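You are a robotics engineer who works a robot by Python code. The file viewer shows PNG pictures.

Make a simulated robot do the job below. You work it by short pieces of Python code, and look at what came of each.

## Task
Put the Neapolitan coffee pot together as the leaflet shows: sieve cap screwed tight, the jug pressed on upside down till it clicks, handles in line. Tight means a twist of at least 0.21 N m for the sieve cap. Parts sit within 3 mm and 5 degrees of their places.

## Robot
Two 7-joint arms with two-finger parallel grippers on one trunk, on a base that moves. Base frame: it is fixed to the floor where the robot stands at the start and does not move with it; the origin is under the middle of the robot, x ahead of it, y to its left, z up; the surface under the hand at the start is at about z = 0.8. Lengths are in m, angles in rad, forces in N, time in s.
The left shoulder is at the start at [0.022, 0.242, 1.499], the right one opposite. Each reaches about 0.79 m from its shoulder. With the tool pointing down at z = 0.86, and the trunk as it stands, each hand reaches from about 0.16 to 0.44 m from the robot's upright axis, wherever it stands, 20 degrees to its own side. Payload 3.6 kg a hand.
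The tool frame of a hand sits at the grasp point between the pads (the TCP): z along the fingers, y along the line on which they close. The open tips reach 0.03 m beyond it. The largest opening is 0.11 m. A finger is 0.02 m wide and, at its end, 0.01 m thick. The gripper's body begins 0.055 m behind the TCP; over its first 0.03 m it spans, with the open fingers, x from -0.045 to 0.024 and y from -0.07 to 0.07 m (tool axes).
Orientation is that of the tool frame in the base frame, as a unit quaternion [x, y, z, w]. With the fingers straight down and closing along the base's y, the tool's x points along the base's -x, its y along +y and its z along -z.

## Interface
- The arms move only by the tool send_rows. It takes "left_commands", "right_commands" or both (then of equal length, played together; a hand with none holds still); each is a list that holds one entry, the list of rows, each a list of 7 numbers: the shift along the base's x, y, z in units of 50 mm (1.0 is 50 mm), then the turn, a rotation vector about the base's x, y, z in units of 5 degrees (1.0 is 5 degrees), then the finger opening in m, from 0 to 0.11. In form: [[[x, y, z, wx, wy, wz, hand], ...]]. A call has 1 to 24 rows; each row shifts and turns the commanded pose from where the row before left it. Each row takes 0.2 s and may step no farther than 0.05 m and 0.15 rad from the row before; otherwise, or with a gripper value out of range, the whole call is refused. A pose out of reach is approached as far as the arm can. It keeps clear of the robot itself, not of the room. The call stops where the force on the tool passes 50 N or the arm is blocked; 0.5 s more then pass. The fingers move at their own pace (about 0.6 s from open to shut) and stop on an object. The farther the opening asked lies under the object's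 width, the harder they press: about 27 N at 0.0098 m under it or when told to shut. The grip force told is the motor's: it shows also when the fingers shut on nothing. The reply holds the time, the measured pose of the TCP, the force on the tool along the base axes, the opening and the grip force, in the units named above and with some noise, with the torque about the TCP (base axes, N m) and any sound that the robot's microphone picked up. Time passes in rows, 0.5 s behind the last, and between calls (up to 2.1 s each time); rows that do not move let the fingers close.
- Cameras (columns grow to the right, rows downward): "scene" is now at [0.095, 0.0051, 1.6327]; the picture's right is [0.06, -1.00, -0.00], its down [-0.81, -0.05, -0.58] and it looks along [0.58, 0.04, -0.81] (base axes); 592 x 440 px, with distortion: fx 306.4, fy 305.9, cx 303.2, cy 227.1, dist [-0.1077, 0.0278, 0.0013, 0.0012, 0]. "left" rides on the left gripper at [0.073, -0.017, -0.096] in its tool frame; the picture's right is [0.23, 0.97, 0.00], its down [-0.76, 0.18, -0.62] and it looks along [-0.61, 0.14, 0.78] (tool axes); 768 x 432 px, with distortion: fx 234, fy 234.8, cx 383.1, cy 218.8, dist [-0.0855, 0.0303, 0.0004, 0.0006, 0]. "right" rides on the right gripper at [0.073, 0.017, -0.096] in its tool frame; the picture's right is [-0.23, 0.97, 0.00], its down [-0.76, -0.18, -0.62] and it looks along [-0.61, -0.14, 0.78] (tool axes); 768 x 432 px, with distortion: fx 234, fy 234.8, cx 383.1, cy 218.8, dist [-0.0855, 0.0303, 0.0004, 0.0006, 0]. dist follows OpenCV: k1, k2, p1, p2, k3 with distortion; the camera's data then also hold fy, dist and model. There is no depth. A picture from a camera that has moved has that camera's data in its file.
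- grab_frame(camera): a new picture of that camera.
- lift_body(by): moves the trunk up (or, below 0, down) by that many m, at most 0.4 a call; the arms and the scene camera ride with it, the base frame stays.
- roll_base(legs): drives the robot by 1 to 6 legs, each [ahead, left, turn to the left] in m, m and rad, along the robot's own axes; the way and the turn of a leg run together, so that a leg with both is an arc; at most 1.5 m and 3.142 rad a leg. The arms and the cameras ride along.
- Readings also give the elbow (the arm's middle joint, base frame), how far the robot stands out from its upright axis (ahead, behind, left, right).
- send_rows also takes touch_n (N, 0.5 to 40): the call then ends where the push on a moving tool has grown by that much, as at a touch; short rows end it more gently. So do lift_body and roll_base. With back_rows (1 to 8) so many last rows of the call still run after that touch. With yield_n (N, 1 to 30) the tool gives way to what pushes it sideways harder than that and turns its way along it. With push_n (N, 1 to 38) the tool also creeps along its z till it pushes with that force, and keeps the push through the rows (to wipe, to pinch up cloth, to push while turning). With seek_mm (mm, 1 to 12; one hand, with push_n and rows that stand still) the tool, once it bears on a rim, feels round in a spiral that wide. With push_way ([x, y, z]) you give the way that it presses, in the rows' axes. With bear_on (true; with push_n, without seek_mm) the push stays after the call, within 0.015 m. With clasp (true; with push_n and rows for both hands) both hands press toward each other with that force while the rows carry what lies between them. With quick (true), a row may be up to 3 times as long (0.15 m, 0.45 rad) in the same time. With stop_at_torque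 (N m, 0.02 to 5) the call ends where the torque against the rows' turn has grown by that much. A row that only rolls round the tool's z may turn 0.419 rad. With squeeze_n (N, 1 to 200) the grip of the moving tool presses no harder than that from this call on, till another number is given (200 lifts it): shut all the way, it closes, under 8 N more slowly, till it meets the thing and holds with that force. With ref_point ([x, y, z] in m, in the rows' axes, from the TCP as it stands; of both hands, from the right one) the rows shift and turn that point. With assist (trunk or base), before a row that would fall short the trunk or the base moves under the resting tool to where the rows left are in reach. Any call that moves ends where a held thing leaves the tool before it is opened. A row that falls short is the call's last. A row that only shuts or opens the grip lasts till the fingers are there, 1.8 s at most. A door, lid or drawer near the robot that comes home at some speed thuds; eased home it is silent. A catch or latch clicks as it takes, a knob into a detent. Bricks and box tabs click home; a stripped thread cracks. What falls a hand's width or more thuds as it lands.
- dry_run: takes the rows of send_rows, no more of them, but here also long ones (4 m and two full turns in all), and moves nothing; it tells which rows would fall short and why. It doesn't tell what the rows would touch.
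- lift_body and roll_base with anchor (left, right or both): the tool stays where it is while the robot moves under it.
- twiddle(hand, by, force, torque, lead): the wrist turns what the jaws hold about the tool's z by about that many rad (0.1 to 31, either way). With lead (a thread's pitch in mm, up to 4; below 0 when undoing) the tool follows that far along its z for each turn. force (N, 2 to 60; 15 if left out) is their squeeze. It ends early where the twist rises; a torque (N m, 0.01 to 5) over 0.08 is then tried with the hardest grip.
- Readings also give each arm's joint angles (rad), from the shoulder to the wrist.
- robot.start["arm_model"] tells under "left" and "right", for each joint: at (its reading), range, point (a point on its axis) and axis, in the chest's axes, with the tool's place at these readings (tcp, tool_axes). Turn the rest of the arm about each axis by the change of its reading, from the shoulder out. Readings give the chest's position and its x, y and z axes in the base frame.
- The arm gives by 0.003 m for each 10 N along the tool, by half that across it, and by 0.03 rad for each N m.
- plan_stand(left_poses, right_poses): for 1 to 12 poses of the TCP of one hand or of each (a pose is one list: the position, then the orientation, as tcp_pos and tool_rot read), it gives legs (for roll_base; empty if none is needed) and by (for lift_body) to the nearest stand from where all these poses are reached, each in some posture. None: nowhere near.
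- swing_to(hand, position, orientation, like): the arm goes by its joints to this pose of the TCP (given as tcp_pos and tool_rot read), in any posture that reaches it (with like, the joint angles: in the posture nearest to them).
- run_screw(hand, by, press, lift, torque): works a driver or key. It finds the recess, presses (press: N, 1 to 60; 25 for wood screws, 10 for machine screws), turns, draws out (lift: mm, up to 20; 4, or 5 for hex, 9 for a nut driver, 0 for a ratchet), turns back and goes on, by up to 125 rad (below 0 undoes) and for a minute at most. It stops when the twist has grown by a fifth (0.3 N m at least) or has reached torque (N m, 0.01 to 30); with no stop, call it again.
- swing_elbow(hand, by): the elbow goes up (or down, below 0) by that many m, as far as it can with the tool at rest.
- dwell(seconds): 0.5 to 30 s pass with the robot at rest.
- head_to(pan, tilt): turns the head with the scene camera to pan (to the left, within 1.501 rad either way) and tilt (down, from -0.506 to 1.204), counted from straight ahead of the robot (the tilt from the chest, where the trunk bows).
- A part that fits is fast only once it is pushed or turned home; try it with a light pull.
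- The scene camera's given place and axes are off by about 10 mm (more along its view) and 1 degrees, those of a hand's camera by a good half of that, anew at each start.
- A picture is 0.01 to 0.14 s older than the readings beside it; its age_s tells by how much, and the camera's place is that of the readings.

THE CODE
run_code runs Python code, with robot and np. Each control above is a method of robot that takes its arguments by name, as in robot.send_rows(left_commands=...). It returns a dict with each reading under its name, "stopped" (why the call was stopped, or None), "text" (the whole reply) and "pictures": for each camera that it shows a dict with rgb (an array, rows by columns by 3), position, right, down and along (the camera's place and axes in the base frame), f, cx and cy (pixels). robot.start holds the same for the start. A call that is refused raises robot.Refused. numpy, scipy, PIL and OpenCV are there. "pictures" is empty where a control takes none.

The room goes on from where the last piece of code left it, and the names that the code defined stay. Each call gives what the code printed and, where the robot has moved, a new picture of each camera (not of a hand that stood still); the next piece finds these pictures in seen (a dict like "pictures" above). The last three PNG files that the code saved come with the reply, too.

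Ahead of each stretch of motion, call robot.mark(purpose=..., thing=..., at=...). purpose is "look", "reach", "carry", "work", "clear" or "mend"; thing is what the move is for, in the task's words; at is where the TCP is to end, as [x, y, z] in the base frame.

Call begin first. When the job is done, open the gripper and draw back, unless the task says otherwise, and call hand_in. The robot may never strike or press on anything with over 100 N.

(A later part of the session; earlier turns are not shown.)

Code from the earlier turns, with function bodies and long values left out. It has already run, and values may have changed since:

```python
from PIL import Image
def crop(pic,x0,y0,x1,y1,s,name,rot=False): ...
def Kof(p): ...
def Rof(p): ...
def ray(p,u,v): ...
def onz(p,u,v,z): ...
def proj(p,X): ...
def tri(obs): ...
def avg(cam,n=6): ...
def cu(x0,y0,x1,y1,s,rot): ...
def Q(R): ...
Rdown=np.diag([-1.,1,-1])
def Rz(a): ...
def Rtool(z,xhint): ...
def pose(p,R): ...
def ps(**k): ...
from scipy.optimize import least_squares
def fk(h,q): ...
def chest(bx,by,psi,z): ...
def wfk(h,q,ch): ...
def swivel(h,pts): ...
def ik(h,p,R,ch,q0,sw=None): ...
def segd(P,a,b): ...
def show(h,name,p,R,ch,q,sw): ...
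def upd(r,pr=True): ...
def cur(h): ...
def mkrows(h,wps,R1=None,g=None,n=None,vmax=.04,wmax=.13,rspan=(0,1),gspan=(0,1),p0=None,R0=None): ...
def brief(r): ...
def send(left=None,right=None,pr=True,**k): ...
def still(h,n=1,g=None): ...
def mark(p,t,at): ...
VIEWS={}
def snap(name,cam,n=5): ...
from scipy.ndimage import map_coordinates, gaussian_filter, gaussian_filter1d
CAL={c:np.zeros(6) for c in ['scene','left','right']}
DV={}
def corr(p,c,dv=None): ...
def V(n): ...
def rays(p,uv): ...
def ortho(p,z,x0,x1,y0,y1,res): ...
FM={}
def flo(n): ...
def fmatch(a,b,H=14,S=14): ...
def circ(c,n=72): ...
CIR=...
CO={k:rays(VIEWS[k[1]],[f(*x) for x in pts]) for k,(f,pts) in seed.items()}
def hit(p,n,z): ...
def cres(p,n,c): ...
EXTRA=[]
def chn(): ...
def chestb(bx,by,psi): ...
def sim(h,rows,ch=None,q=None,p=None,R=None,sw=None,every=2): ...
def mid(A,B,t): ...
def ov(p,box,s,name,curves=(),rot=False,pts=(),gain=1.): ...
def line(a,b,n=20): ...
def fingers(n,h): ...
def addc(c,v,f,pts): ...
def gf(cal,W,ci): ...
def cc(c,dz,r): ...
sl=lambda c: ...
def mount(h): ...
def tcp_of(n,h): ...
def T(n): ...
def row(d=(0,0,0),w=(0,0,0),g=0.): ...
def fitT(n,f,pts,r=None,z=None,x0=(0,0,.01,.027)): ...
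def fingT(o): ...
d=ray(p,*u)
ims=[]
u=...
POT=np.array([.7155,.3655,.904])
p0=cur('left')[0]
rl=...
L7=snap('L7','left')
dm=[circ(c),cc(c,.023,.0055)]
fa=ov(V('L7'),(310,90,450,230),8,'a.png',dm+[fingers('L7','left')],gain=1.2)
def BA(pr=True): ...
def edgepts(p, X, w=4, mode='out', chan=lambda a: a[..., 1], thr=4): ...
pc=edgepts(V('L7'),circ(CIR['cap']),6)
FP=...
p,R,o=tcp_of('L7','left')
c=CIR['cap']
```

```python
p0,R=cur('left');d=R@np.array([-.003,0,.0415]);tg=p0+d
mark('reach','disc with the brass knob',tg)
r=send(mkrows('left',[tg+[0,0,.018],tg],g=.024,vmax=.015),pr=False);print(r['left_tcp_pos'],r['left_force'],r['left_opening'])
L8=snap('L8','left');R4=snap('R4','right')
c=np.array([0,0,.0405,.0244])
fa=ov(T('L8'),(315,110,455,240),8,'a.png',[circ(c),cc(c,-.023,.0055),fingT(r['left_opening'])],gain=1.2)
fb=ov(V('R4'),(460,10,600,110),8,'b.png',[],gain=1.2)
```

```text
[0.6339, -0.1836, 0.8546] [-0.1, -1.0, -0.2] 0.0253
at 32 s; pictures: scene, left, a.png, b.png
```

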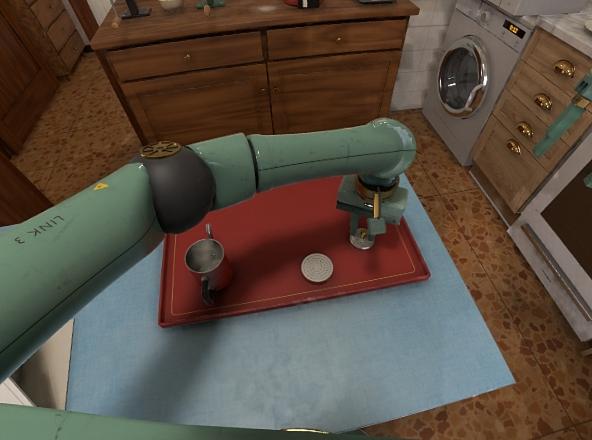

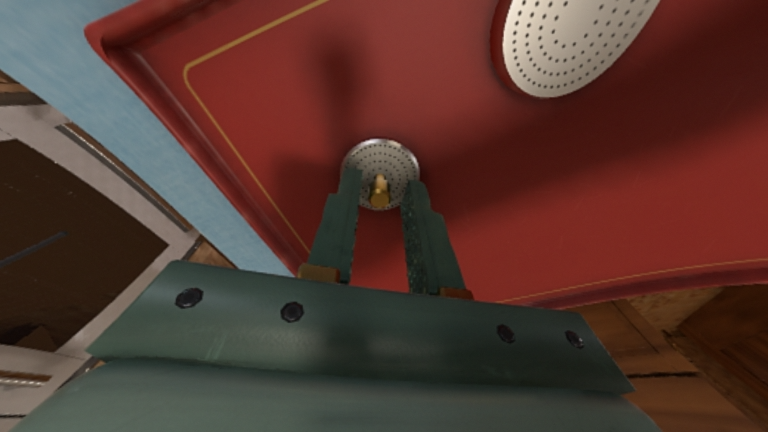

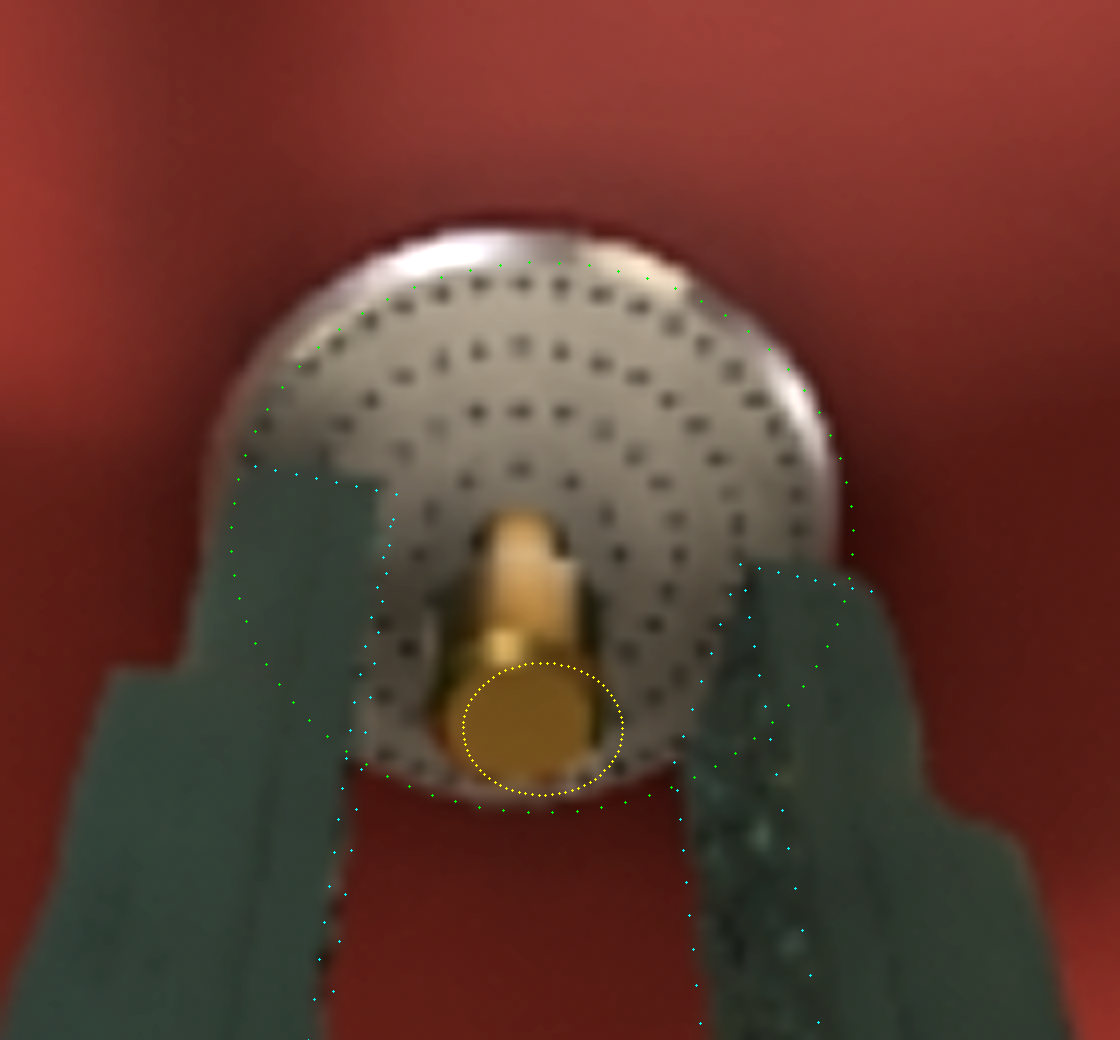

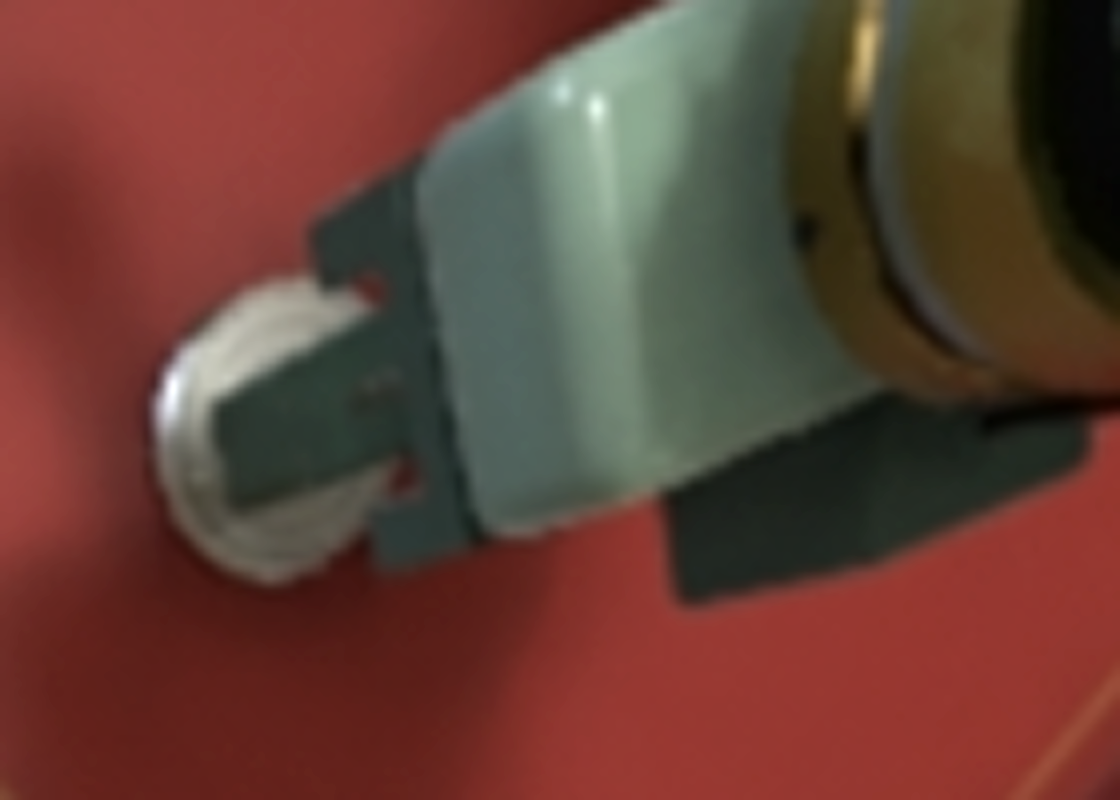

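```python
p0,R=cur('left')
r=send([row(R@[0,-.0015,0],g=.02),row(g=0),row(g=0)],pr=False);print(r['left_tcp_pos'],r['left_force'],r['left_opening'],r['left_gripper_force'])
assert .007<r['left_opening']<.015
p0=cur('left')[0];tg=np.array([POT[0],POT[1],.963])
mark('carry','disc with the brass knob into the sleeve',[POT[0],POT[1],.917])
rl=mkrows('left',[p0+[0,.003,.04],[.645,-.10,.965],[.675,.11,.99],[.71,.32,.985],tg],Rz(10)@Rdown,vmax=.045,rspan=(.08,.95))
r=send(rl)
L9=snap('L9','left');S9=snap('S9','scene')
p,R,o=tcp_of('L9','left');print(p)
c=np.r_[p+R@[0,0,.0405],.0244];pot=np.r_[POT,.0266]
fa=ov(V('L9'),(305,90,465,240),7,'a.png',[circ(c),circ(pot)],gain=1.2)
fb=ov(V('S9'),(0,180,130,300),8,'b.png',[circ(c),circ(pot)],gain=1.3)
```

```text
[0.6349, -0.1846, 0.854] [0.7, -0.6, 0.8] 0.0114 27.5
t: 36.2
left_tcp_pos: [0.7155, 0.3645, 0.9587]
left_tool_rot: [-0.084, 0.996, -0.001, 0.001]
left_force: [0.1, 0.7, 0.1]
left_torque: [0.02, -0.01, 0.0]
left_opening: 0.0114
left_gripper_force: 27.2
left_joint angles: [1.552, 1.464, -1.553, 1.908, 2.044, -1.737, 1.463]
left_elbow: [0.4877, 0.5394, 1.1863]
right_tcp_pos: [0.5284, -0.4115, 1.0802]
right_tool_rot: [0.377, 0.91, 0.144, -0.091]
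right_force: [0.3, 0.7, -0.5]
right_torque: [-0.01, -0.01, 0.01]
right_opening: 0.0693
right_gripper_force: 0.0
right_joint angles: [1.922, 1.124, -1.662, 1.613, -1.815, 2.044, -2.833]
right_elbow: [0.2494, -0.4993, 1.2271]
left joints allow a turn about the tool's z of: [4.363, -1.396]
robot x, y, heading: [0.1932, 0.0614, -0.314]
chest position: [0.2407, 0.0458, 1.1987]
[0.716  0.3647 0.9602]
at 36 s; pictures: scene, left, a.png, b.png
```

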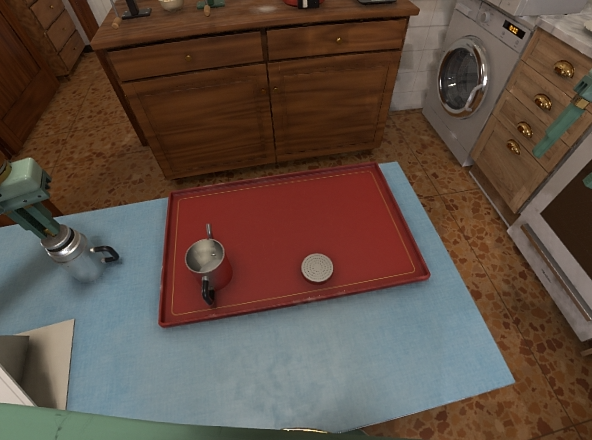

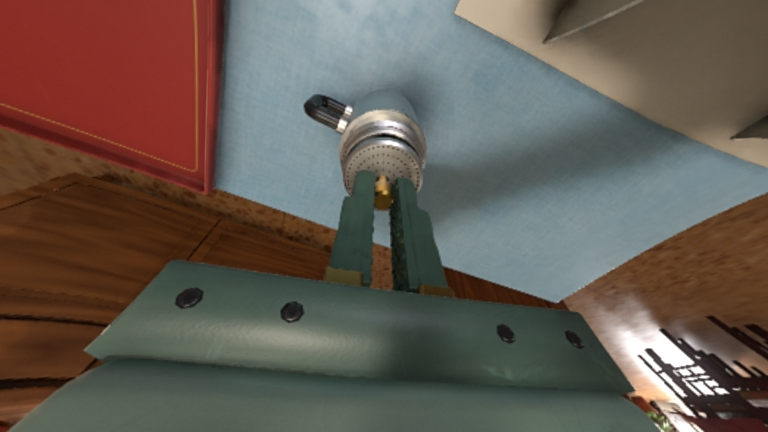

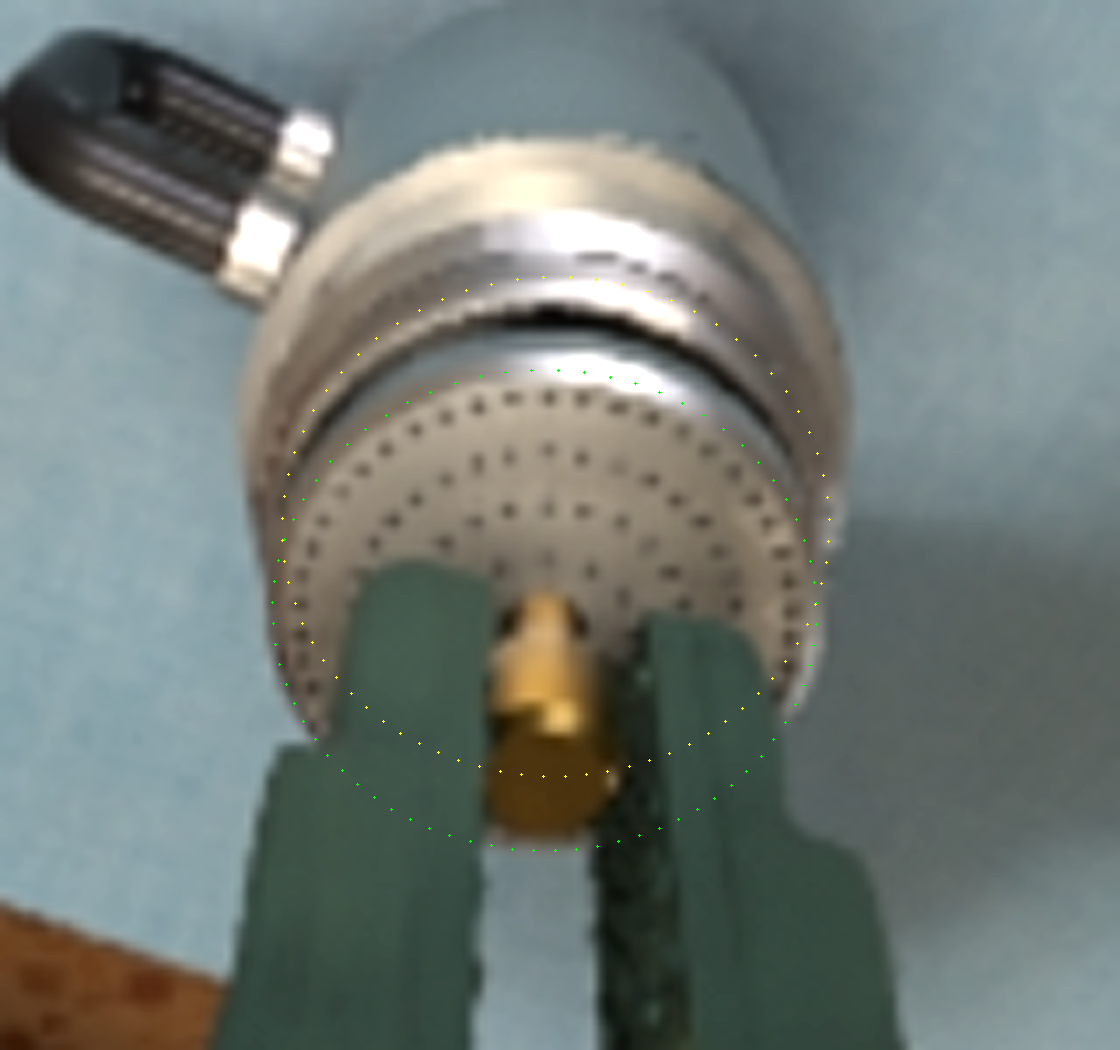

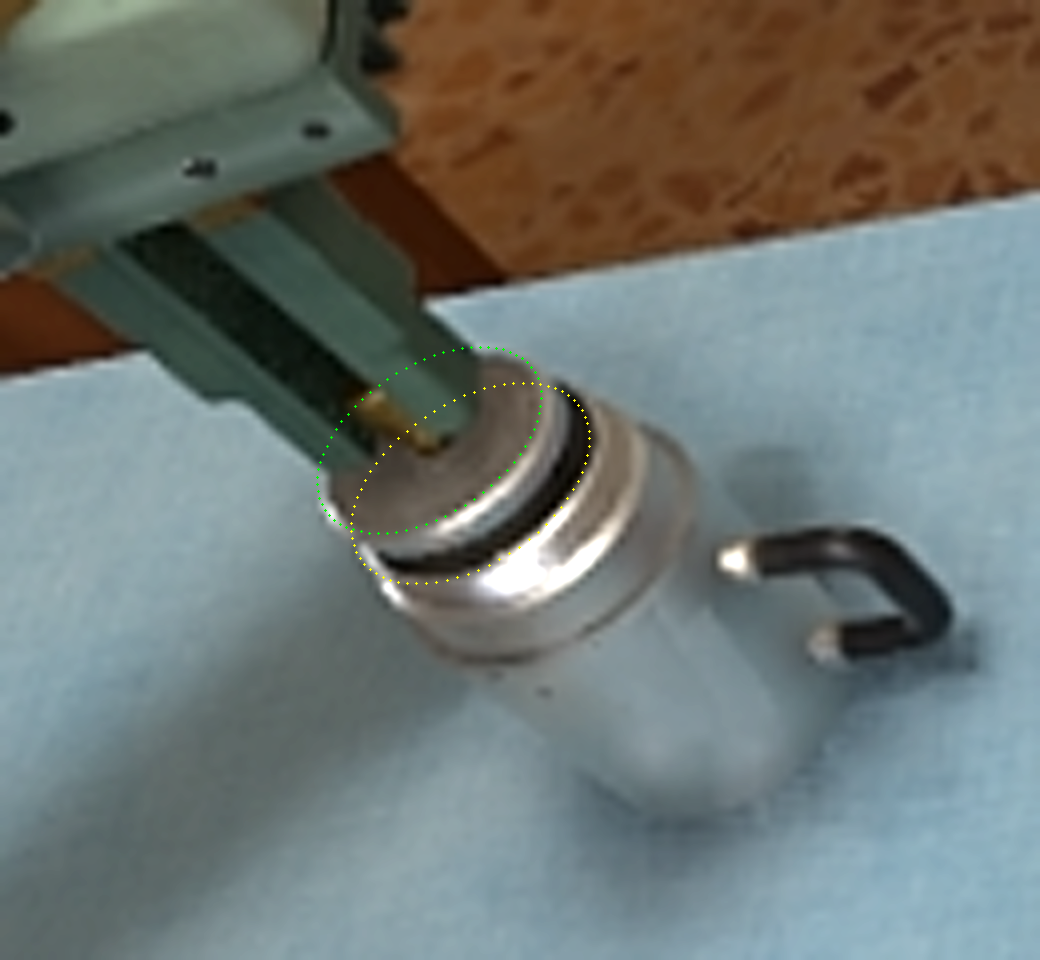

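```python
r=send([row([.0003,0,-.005],g=0)]+[row([0,0,-.005],g=0)]*10,touch_n=4)
L10=snap('L10','left');S10=snap('S10','scene')
fa=ov(V('L10'),(300,100,470,260),7,'a.png',[],gain=1.4)
```

```text
t: 37.5
left_tcp_pos: [0.7151, 0.3638, 0.9504]
left_tool_rot: [-0.084, 0.996, -0.001, 0.001]
left_force: [-0.1, 0.4, 0.5]
left_torque: [-0.01, 0.0, -0.01]
left_opening: 0.0114
left_gripper_force: 27.2
left_joint angles: [1.531, 1.461, -1.557, 1.906, 2.019, -1.707, 1.452]
left_elbow: [0.4858, 0.5398, 1.1864]
right_tcp_pos: [0.5283, -0.4115, 1.0802]
right_tool_rot: [0.377, 0.911, 0.144, -0.091]
right_force: [-0.3, -0.3, 0.0]
right_torque: [0.01, -0.04, 0.01]
right_opening: 0.0693
right_gripper_force: 0.1
right_joint angles: [1.922, 1.124, -1.662, 1.613, -1.815, 2.044, -2.833]
right_elbow: [0.2494, -0.4993, 1.2271]
left joints allow a turn about the tool's z of: [4.363, -1.571]
robot x, y, heading: [0.1932, 0.0614, -0.314]
chest position: [0.2406, 0.0457, 1.1987]
stopped in row 4 (left hand): the force on the tool changed by as much as was asked; the commanded pose now lies on the row's line, as far along as the tool got
at 37 s; pictures: scene, left, a.png
```

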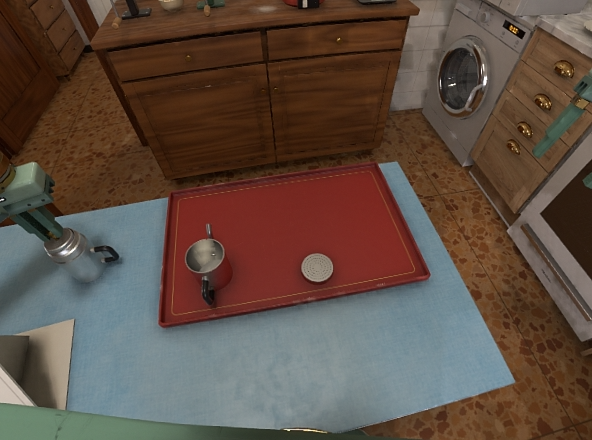

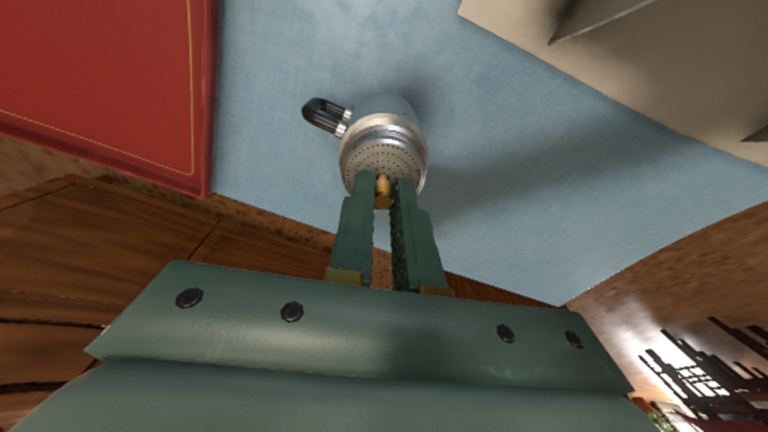

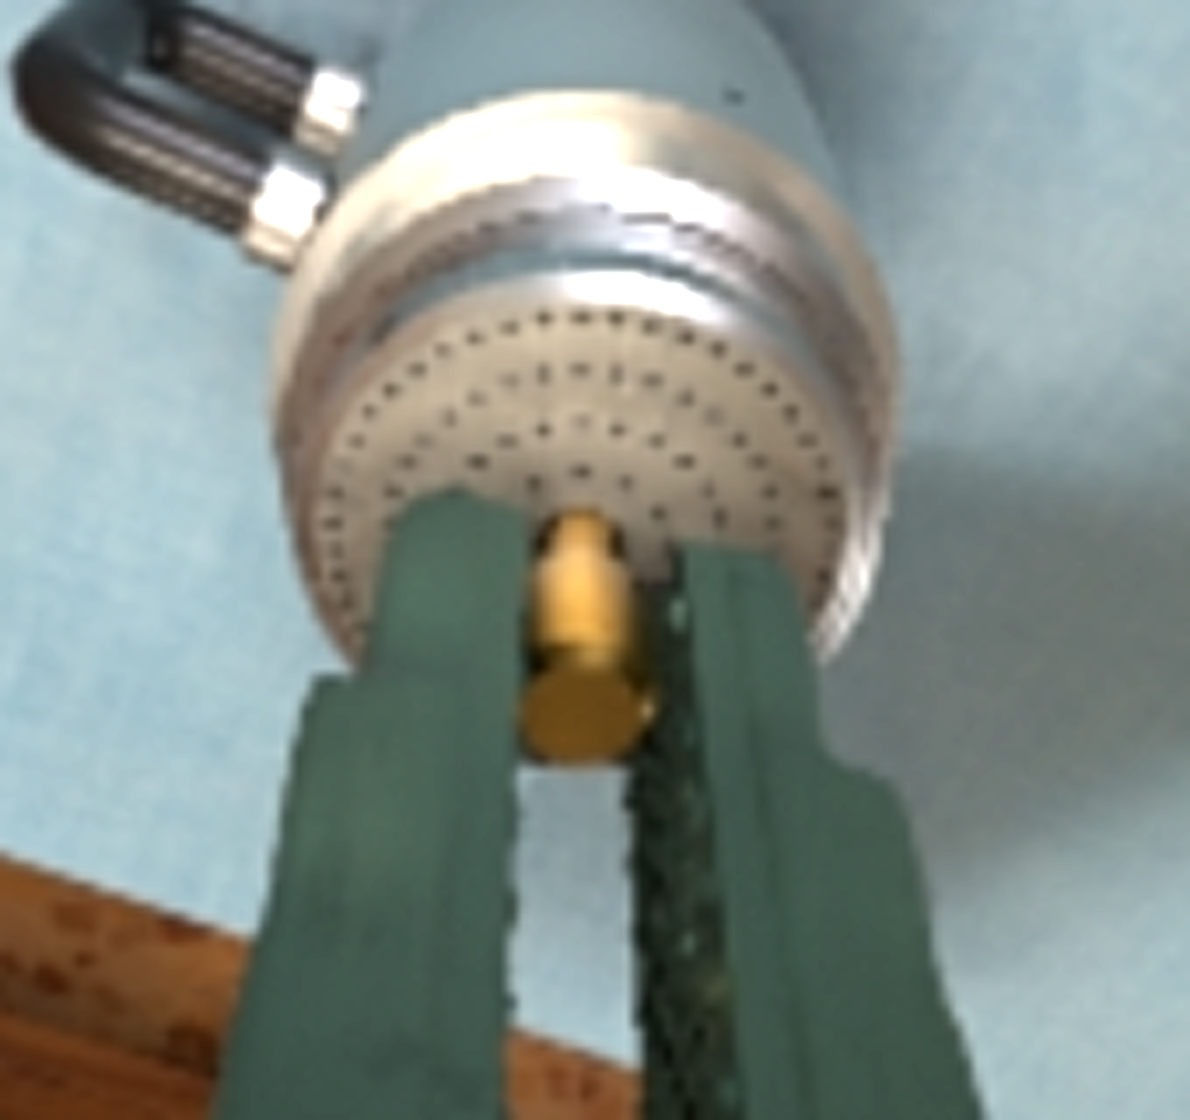

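```python
f6=cu(270,85,470,255,6,False);f9=cu(305,90,465,240,7,False);f10=fa
a6=fitT('L6',f6,[(362,462),(420,365),(530,297),(675,270),(830,300),(945,385),(1003,520)],z=.0091+.025,x0=(0,0,.034,.033))
a9=fitT('L9',f9,[(240,420),(275,290),(400,178),(545,140),(700,172),(815,285),(853,420)],z=a6[2]+.046,x0=(0,0,.08,.033))
a10=fitT('L10',f10,[(270,390),(315,230),(440,120),(585,90),(740,125),(860,235),(903,380)],z=a6[2]+.0375,x0=(0,0,.07,.033))
h9=fitT('L9',f9,[(548,397),(415,430),(324,520),(302,607),(313,688),(678,433),(767,523),(790,582),(785,665)],z=.0405,x0=(0,0,.04,.022))
h10=fitT('L10',f10,[(580,317),(443,350),(356,441),(333,524),(715,352),(806,439),(826,494),(833,524)],z=.0405,x0=(0,0,.04,.022))
p=T('L10');d=ray(p,*f10(582,545));print(p['position']+d*(.0405-p['position'][2])/d[2])
p,R,o=tcp_of('L10','left');print(p)
c=np.r_[p+R@[0.002,0,.0405],.0244]
fb=ov(V('S10'),(25,205,115,290),12,'b.png',[circ(c),circ(pot)],gain=1.3)
```

```text
L6 [ 0.0004 -0.0003  0.0341  0.0335] [-0.3  0.7 -0.2 -0.5  0.1  0.4 -0.3 -0. ]
L9 [-0.0007  0.0006  0.0801  0.0336] [ 0.   0.4 -0.5 -0.3  0.6  0.  -0.3 -0. ]
L10 [0.     0.0008 0.0716 0.0332] [-0.2  0.1  0.2 -0.3  0.   0.   0.   0. ]
L9 [-0.      0.0001  0.0405  0.0221] [ 0.1  0.1  0.1 -0.3  0.1 -0.2 -0.2  0.2  0.   0. ]
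L10 [0.0006 0.0001 0.0405 0.0224] [-0.1  0.4  0.  -0.2 -0.2  0.  -0.1  0.2  0. ]
[ 0.0019 -0.0002  0.0405]
[0.7154 0.3657 0.9516]
at 37 s; pictures: b.png
```

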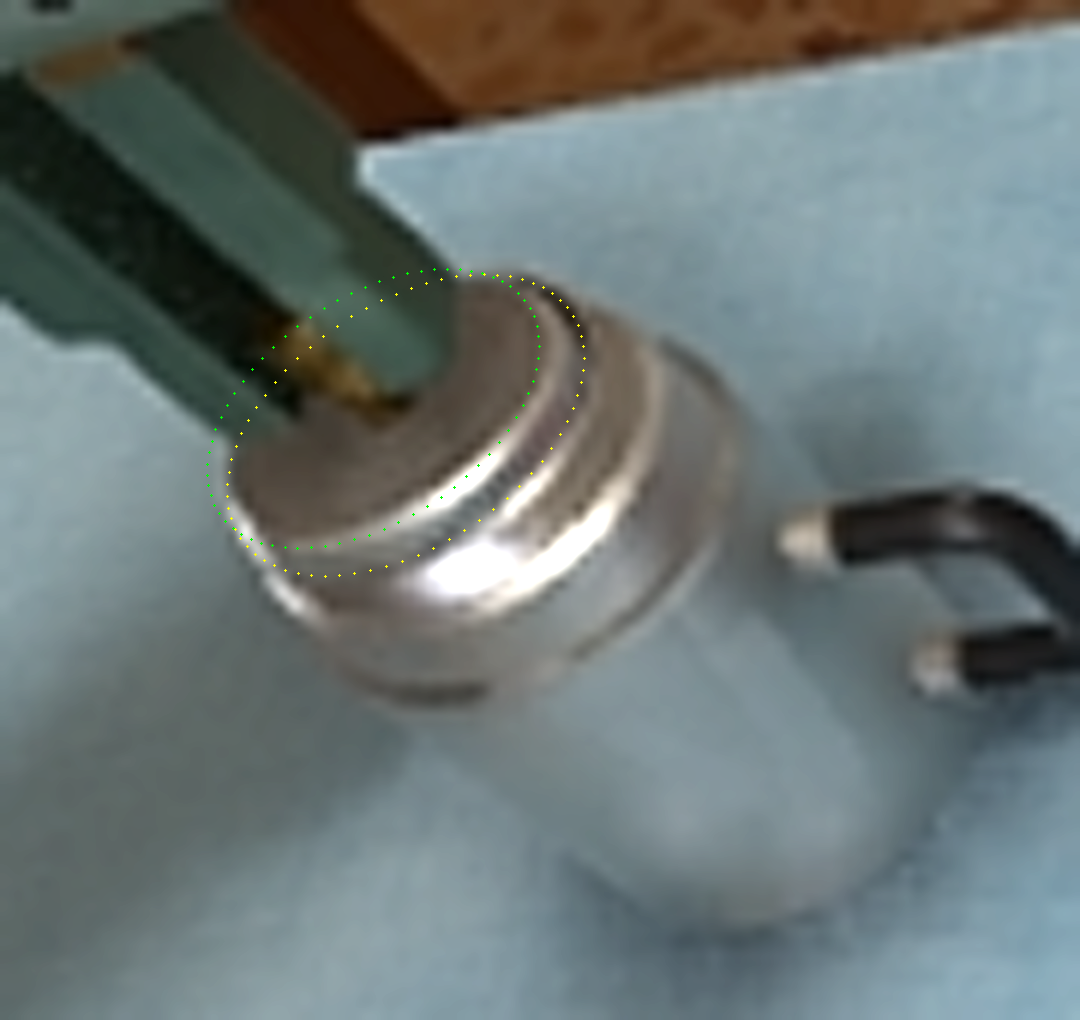

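```python
p0,R=cur('left')
r=send([row(R@[-.003,.0012,-.0005],g=0),row([0,0,-.002],g=0)]+[row([0,0,-.005],g=0)]*9,touch_n=4)
L11=snap('L11','left')
fa=ov(V('L11'),(300,100,470,260),7,'a.png',[],gain=1.4)
```

```text
t: 40.0
left_tcp_pos: [0.7163, 0.3676, 0.9174]
left_tool_rot: [-0.084, 0.996, -0.002, 0.001]
left_force: [1.2, -0.3, -0.1]
left_torque: [0.01, -0.01, 0.04]
left_opening: 0.0111
left_gripper_force: 27.2
left_joint angles: [1.457, 1.438, -1.578, 1.866, 1.936, -1.592, 1.396]
left_elbow: [0.4949, 0.5388, 1.1799]
right_tcp_pos: [0.5283, -0.4115, 1.0802]
right_tool_rot: [0.377, 0.91, 0.144, -0.092]
right_force: [0.4, 0.0, 0.1]
right_torque: [0.06, 0.0, 0.01]
right_opening: 0.0693
right_gripper_force: 0.0
right_joint angles: [1.922, 1.124, -1.662, 1.613, -1.815, 2.044, -2.833]
right_elbow: [0.2494, -0.4993, 1.2271]
left joints allow a turn about the tool's z of: [4.363, -1.571]
robot x, y, heading: [0.1932, 0.0614, -0.314]
chest position: [0.2407, 0.0457, 1.1987]
stopped in row 10 (left hand): the force on the tool changed by as much as was asked; the commanded pose now lies on the row's line, as far along as the tool got
at 40 s; pictures: scene, left, a.png
```

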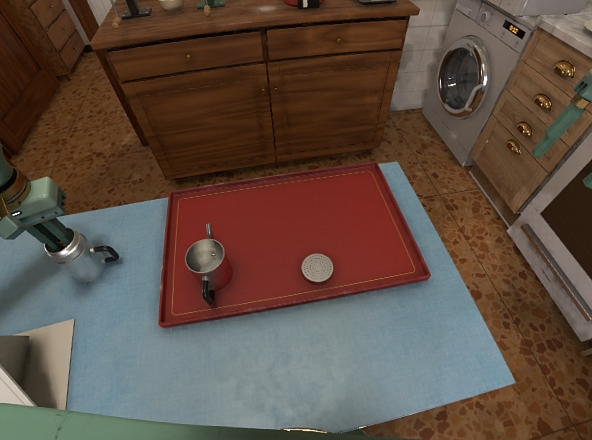

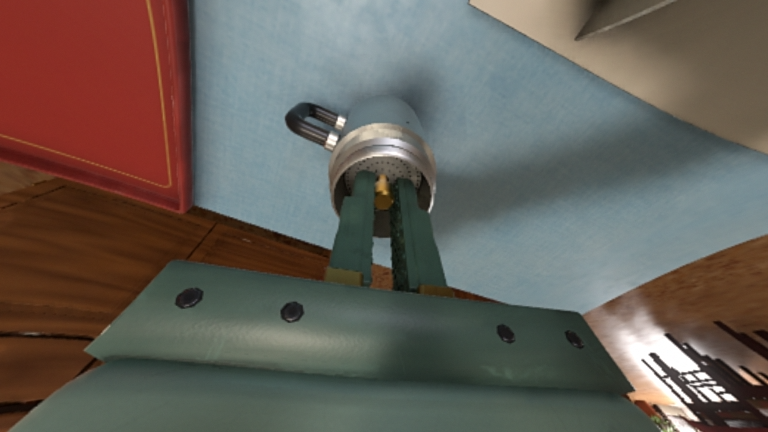

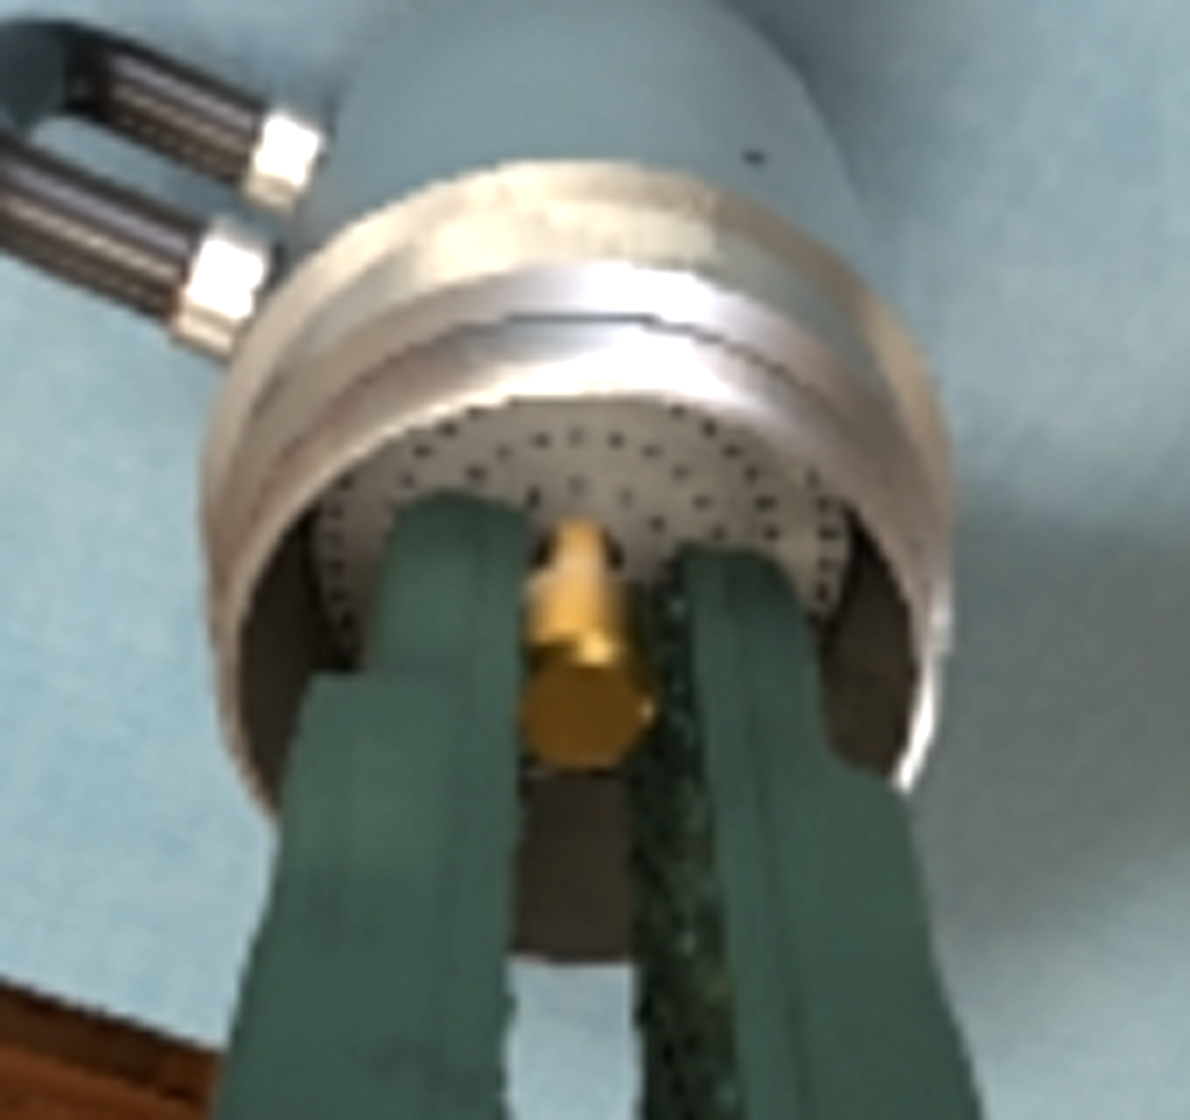

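```python
p0=cur('left')[0]
mark('clear','disc with the brass knob',p0+[0,0,.045])
r=send([row(g=.019),row(g=.019),row([0,0,.006],g=.019),row([0,0,.016],g=.019),row([0,0,.023],g=.019)],pr=False);print(r['left_tcp_pos'],r['left_force'],r['left_opening'],r['stopped'])
L12=snap('L12','left',3);ov(V('L12'),(300,85,470,235),7,'a.png',[],gain=1.4)
p0=cur('left')[0];c=CIR['cap']
mark('reach','sieve cap',[c[0],c[1],.841])
rl=mkrows('left',[p0+[-.004,-.025,.018],[.645,.11,.985],[.597,-.045,.935],[c[0],c[1],.882]],Rz(-10)@Rdown,g=.08,gspan=(.1,.6),vmax=.045)
r=send(rl)
L13=snap('L13','left');R5=snap('R5','right');S11=snap('S11','scene')
pc=edgepts(V('L13'),circ(c),6)
fa=ov(V('L13'),(290,90,480,230),7,'b.png',[circ(c),fingers('L13','left')],pts=pc)
idf=lambda u,v:(u,v)
cT=fitT('L13',idf,pc,r=.0298,x0=(0,0,.06,.03))
```

```text
[0.7182, 0.3662, 0.9637] [-0.7, -0.4, -0.4] 0.0193 None
t: 44.8
left_tcp_pos: [0.59, -0.0754, 0.8833]
left_tool_rot: [0.084, 0.996, 0.0, 0.001]
left_force: [0.0, -0.1, -1.1]
left_torque: [-0.02, 0.04, 0.01]
left_opening: 0.0803
left_gripper_force: 0.1
left_joint angles: [1.449, 0.202, -1.663, 1.672, 1.841, -1.754, 2.183]
left_elbow: [0.6324, 0.2061, 1.1165]
right_tcp_pos: [0.5285, -0.4117, 1.0802]
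right_tool_rot: [0.377, 0.911, 0.144, -0.091]
right_force: [-0.2, 0.0, 0.9]
right_torque: [0.0, 0.01, 0.02]
right_opening: 0.0693
right_gripper_force: 0.1
right_joint angles: [1.92, 1.122, -1.662, 1.613, -1.815, 2.042, -2.833]
right_elbow: [0.2531, -0.4959, 1.2296]
left joints allow a turn about the tool's z of: [5.411, -0.873]
robot x, y, heading: [0.1932, 0.0614, -0.314]
chest position: [0.2405, 0.0443, 1.2002]
L13 [-0.0012 -0.0016  0.0658  0.0298] [-0.4 -0.5 -0.4 -0.1  0.  -0.3  0.2  0.   0.2  0.4 -0.2 -0.1 -0.  -0.2 -0.1  0.1  0.  -0.2  0.1 -0.3  0.3  0.3  0.1  0.  -0.1  0.2  0.   0.2  0.
  0.1  0.2  0.1  0.1  0.1 -0.   0.3  0.  -0.1  0.2 -0.3  0.  -0.2 -0.3 -0.5 -0.4 -0.1 -0.3 -0.2 -0.3 -0.2 -0.1  0.1  0.   0.2  0.4  0.7  0.8  0.5
  0.1  0.   0.  -0.1  0.5  0.2 -0.1 -0.1 -0.3 -0.2 -0.   0.2  0.1 -0.3 -0. ]
at 45 s; pictures: scene, left, a.png, b.png
```

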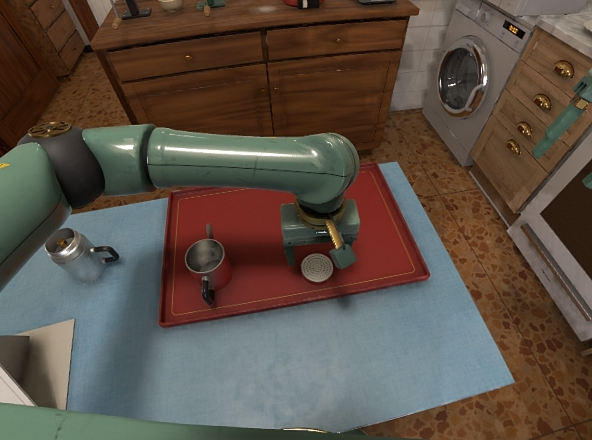

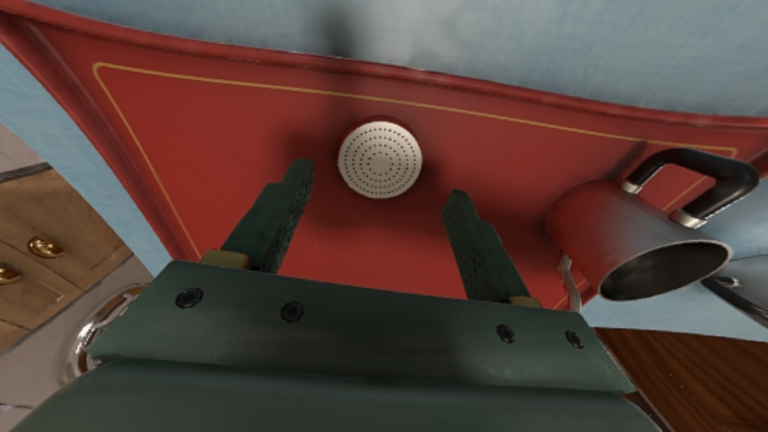

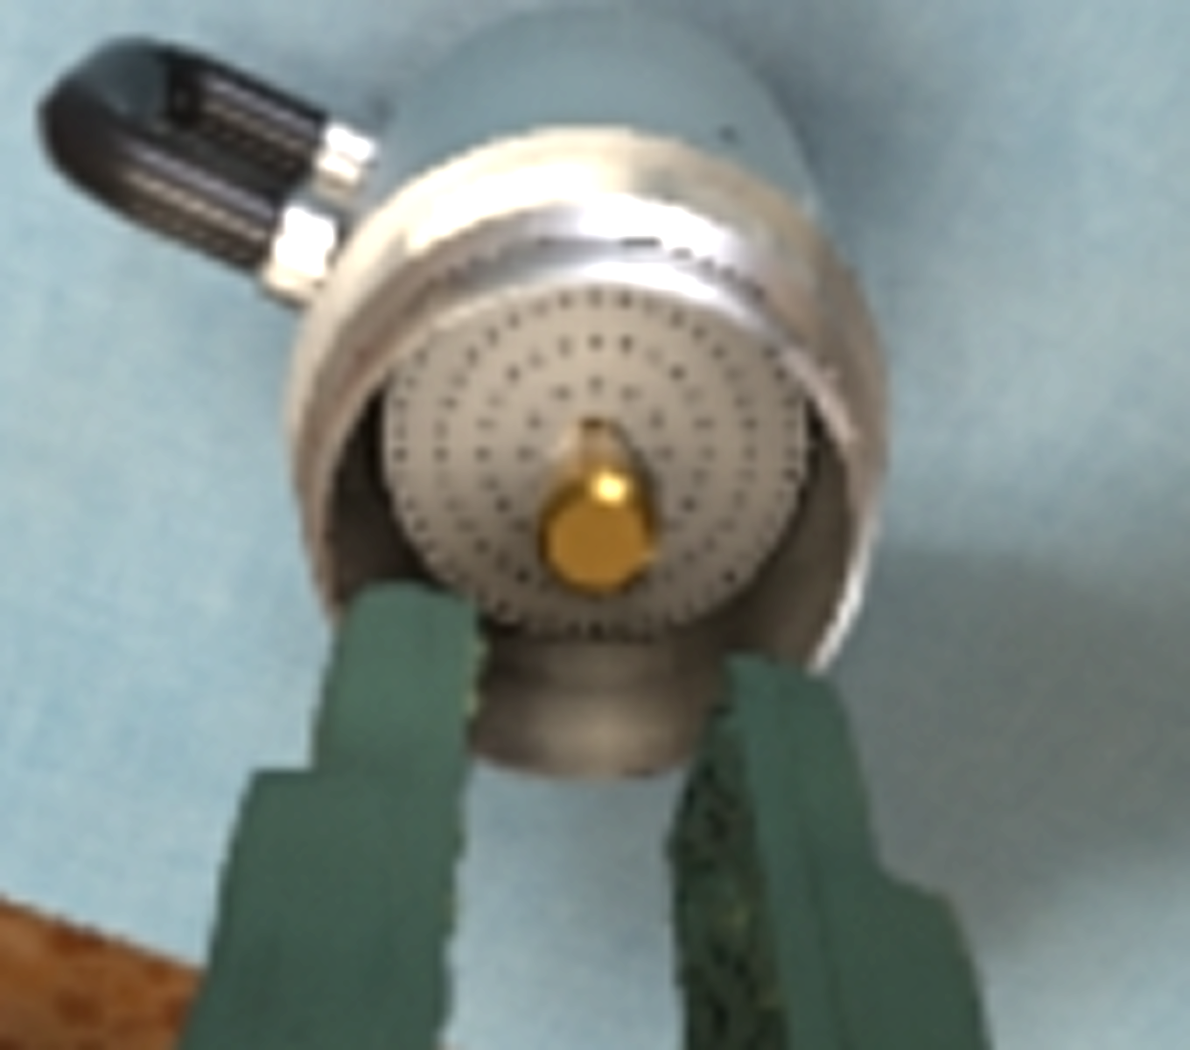

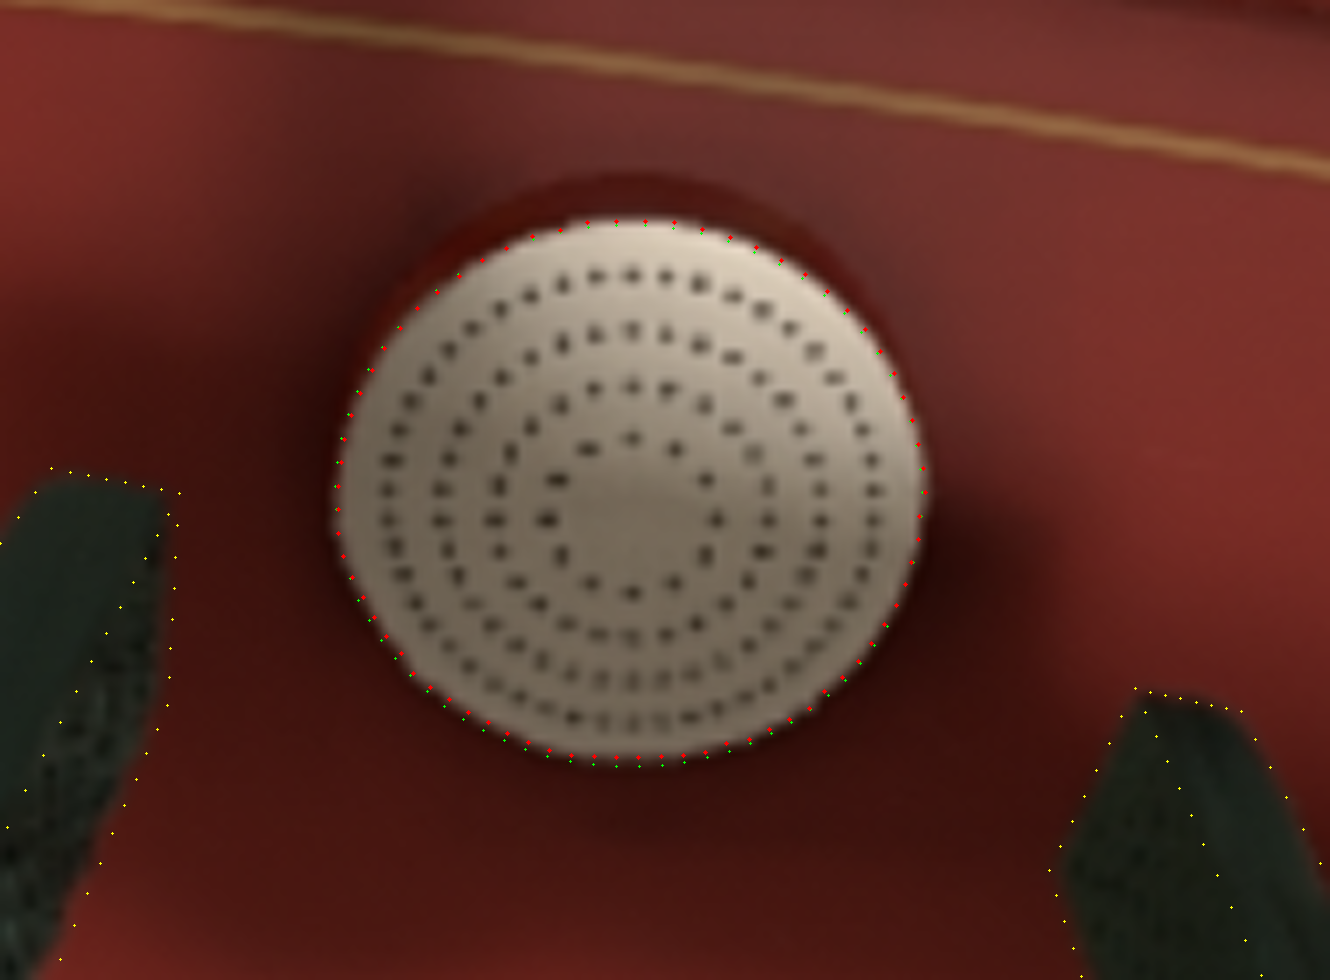

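```python
p0,R=cur('left');tg=p0+R@np.array([-.0008,-.0016,.043])
r=send(mkrows('left',[tg+[0,0,.018],tg],Rz(-10)@Rdown,g=.072,vmax=.015),pr=False);print(r['left_tcp_pos'],r['left_tool_rot'],r['left_force'],r['left_opening'])
L14=snap('L14','left');print(tcp_of('L13','left')[0],tcp_of('L14','left')[0])
pc=edgepts(T('L14'),circ([0,0,.022,.0298]),5)
def fitT(n,f,pts,r=None,z=None,x0=(0,0,.01,.027),W=False):
    p=V(n) if W else T(n);N=rays(p,[f(*x) for x in pts])
    def g(c):
        c=c.copy()
        if r is not None:c[3]=r
        if z is not None:c[2]=z
        return c
    s=least_squares(lambda c:cres(p,N,g(c)),np.array(x0,float),x_scale=.001,loss='soft_l1',f_scale=.4);print(n,g(s.x),'med',np.round(np.median(np.abs(s.fun)),2),'max',np.round(np.abs(s.fun).max(),1));return g(s.x)
cT=fitT('L14',idf,pc,r=.0298)
fa=ov(T('L14'),(290,110,480,250),7,'b.png',[circ(cT),cc(cT,.013,.03),fingT(r['left_opening'])],pts=pc)
```

```text
[0.5909, -0.0789, 0.8389] [0.089, 0.996, 0.001, 0.001] [0.3, 0.0, 0.5] 0.0733
[ 0.5909 -0.0753  0.8844] [ 0.5922 -0.0788  0.8379]
L14 [0.0004 0.0012 0.0204 0.0298] med 0.16 max 0.6
at 46 s; pictures: scene, left, b.png
```

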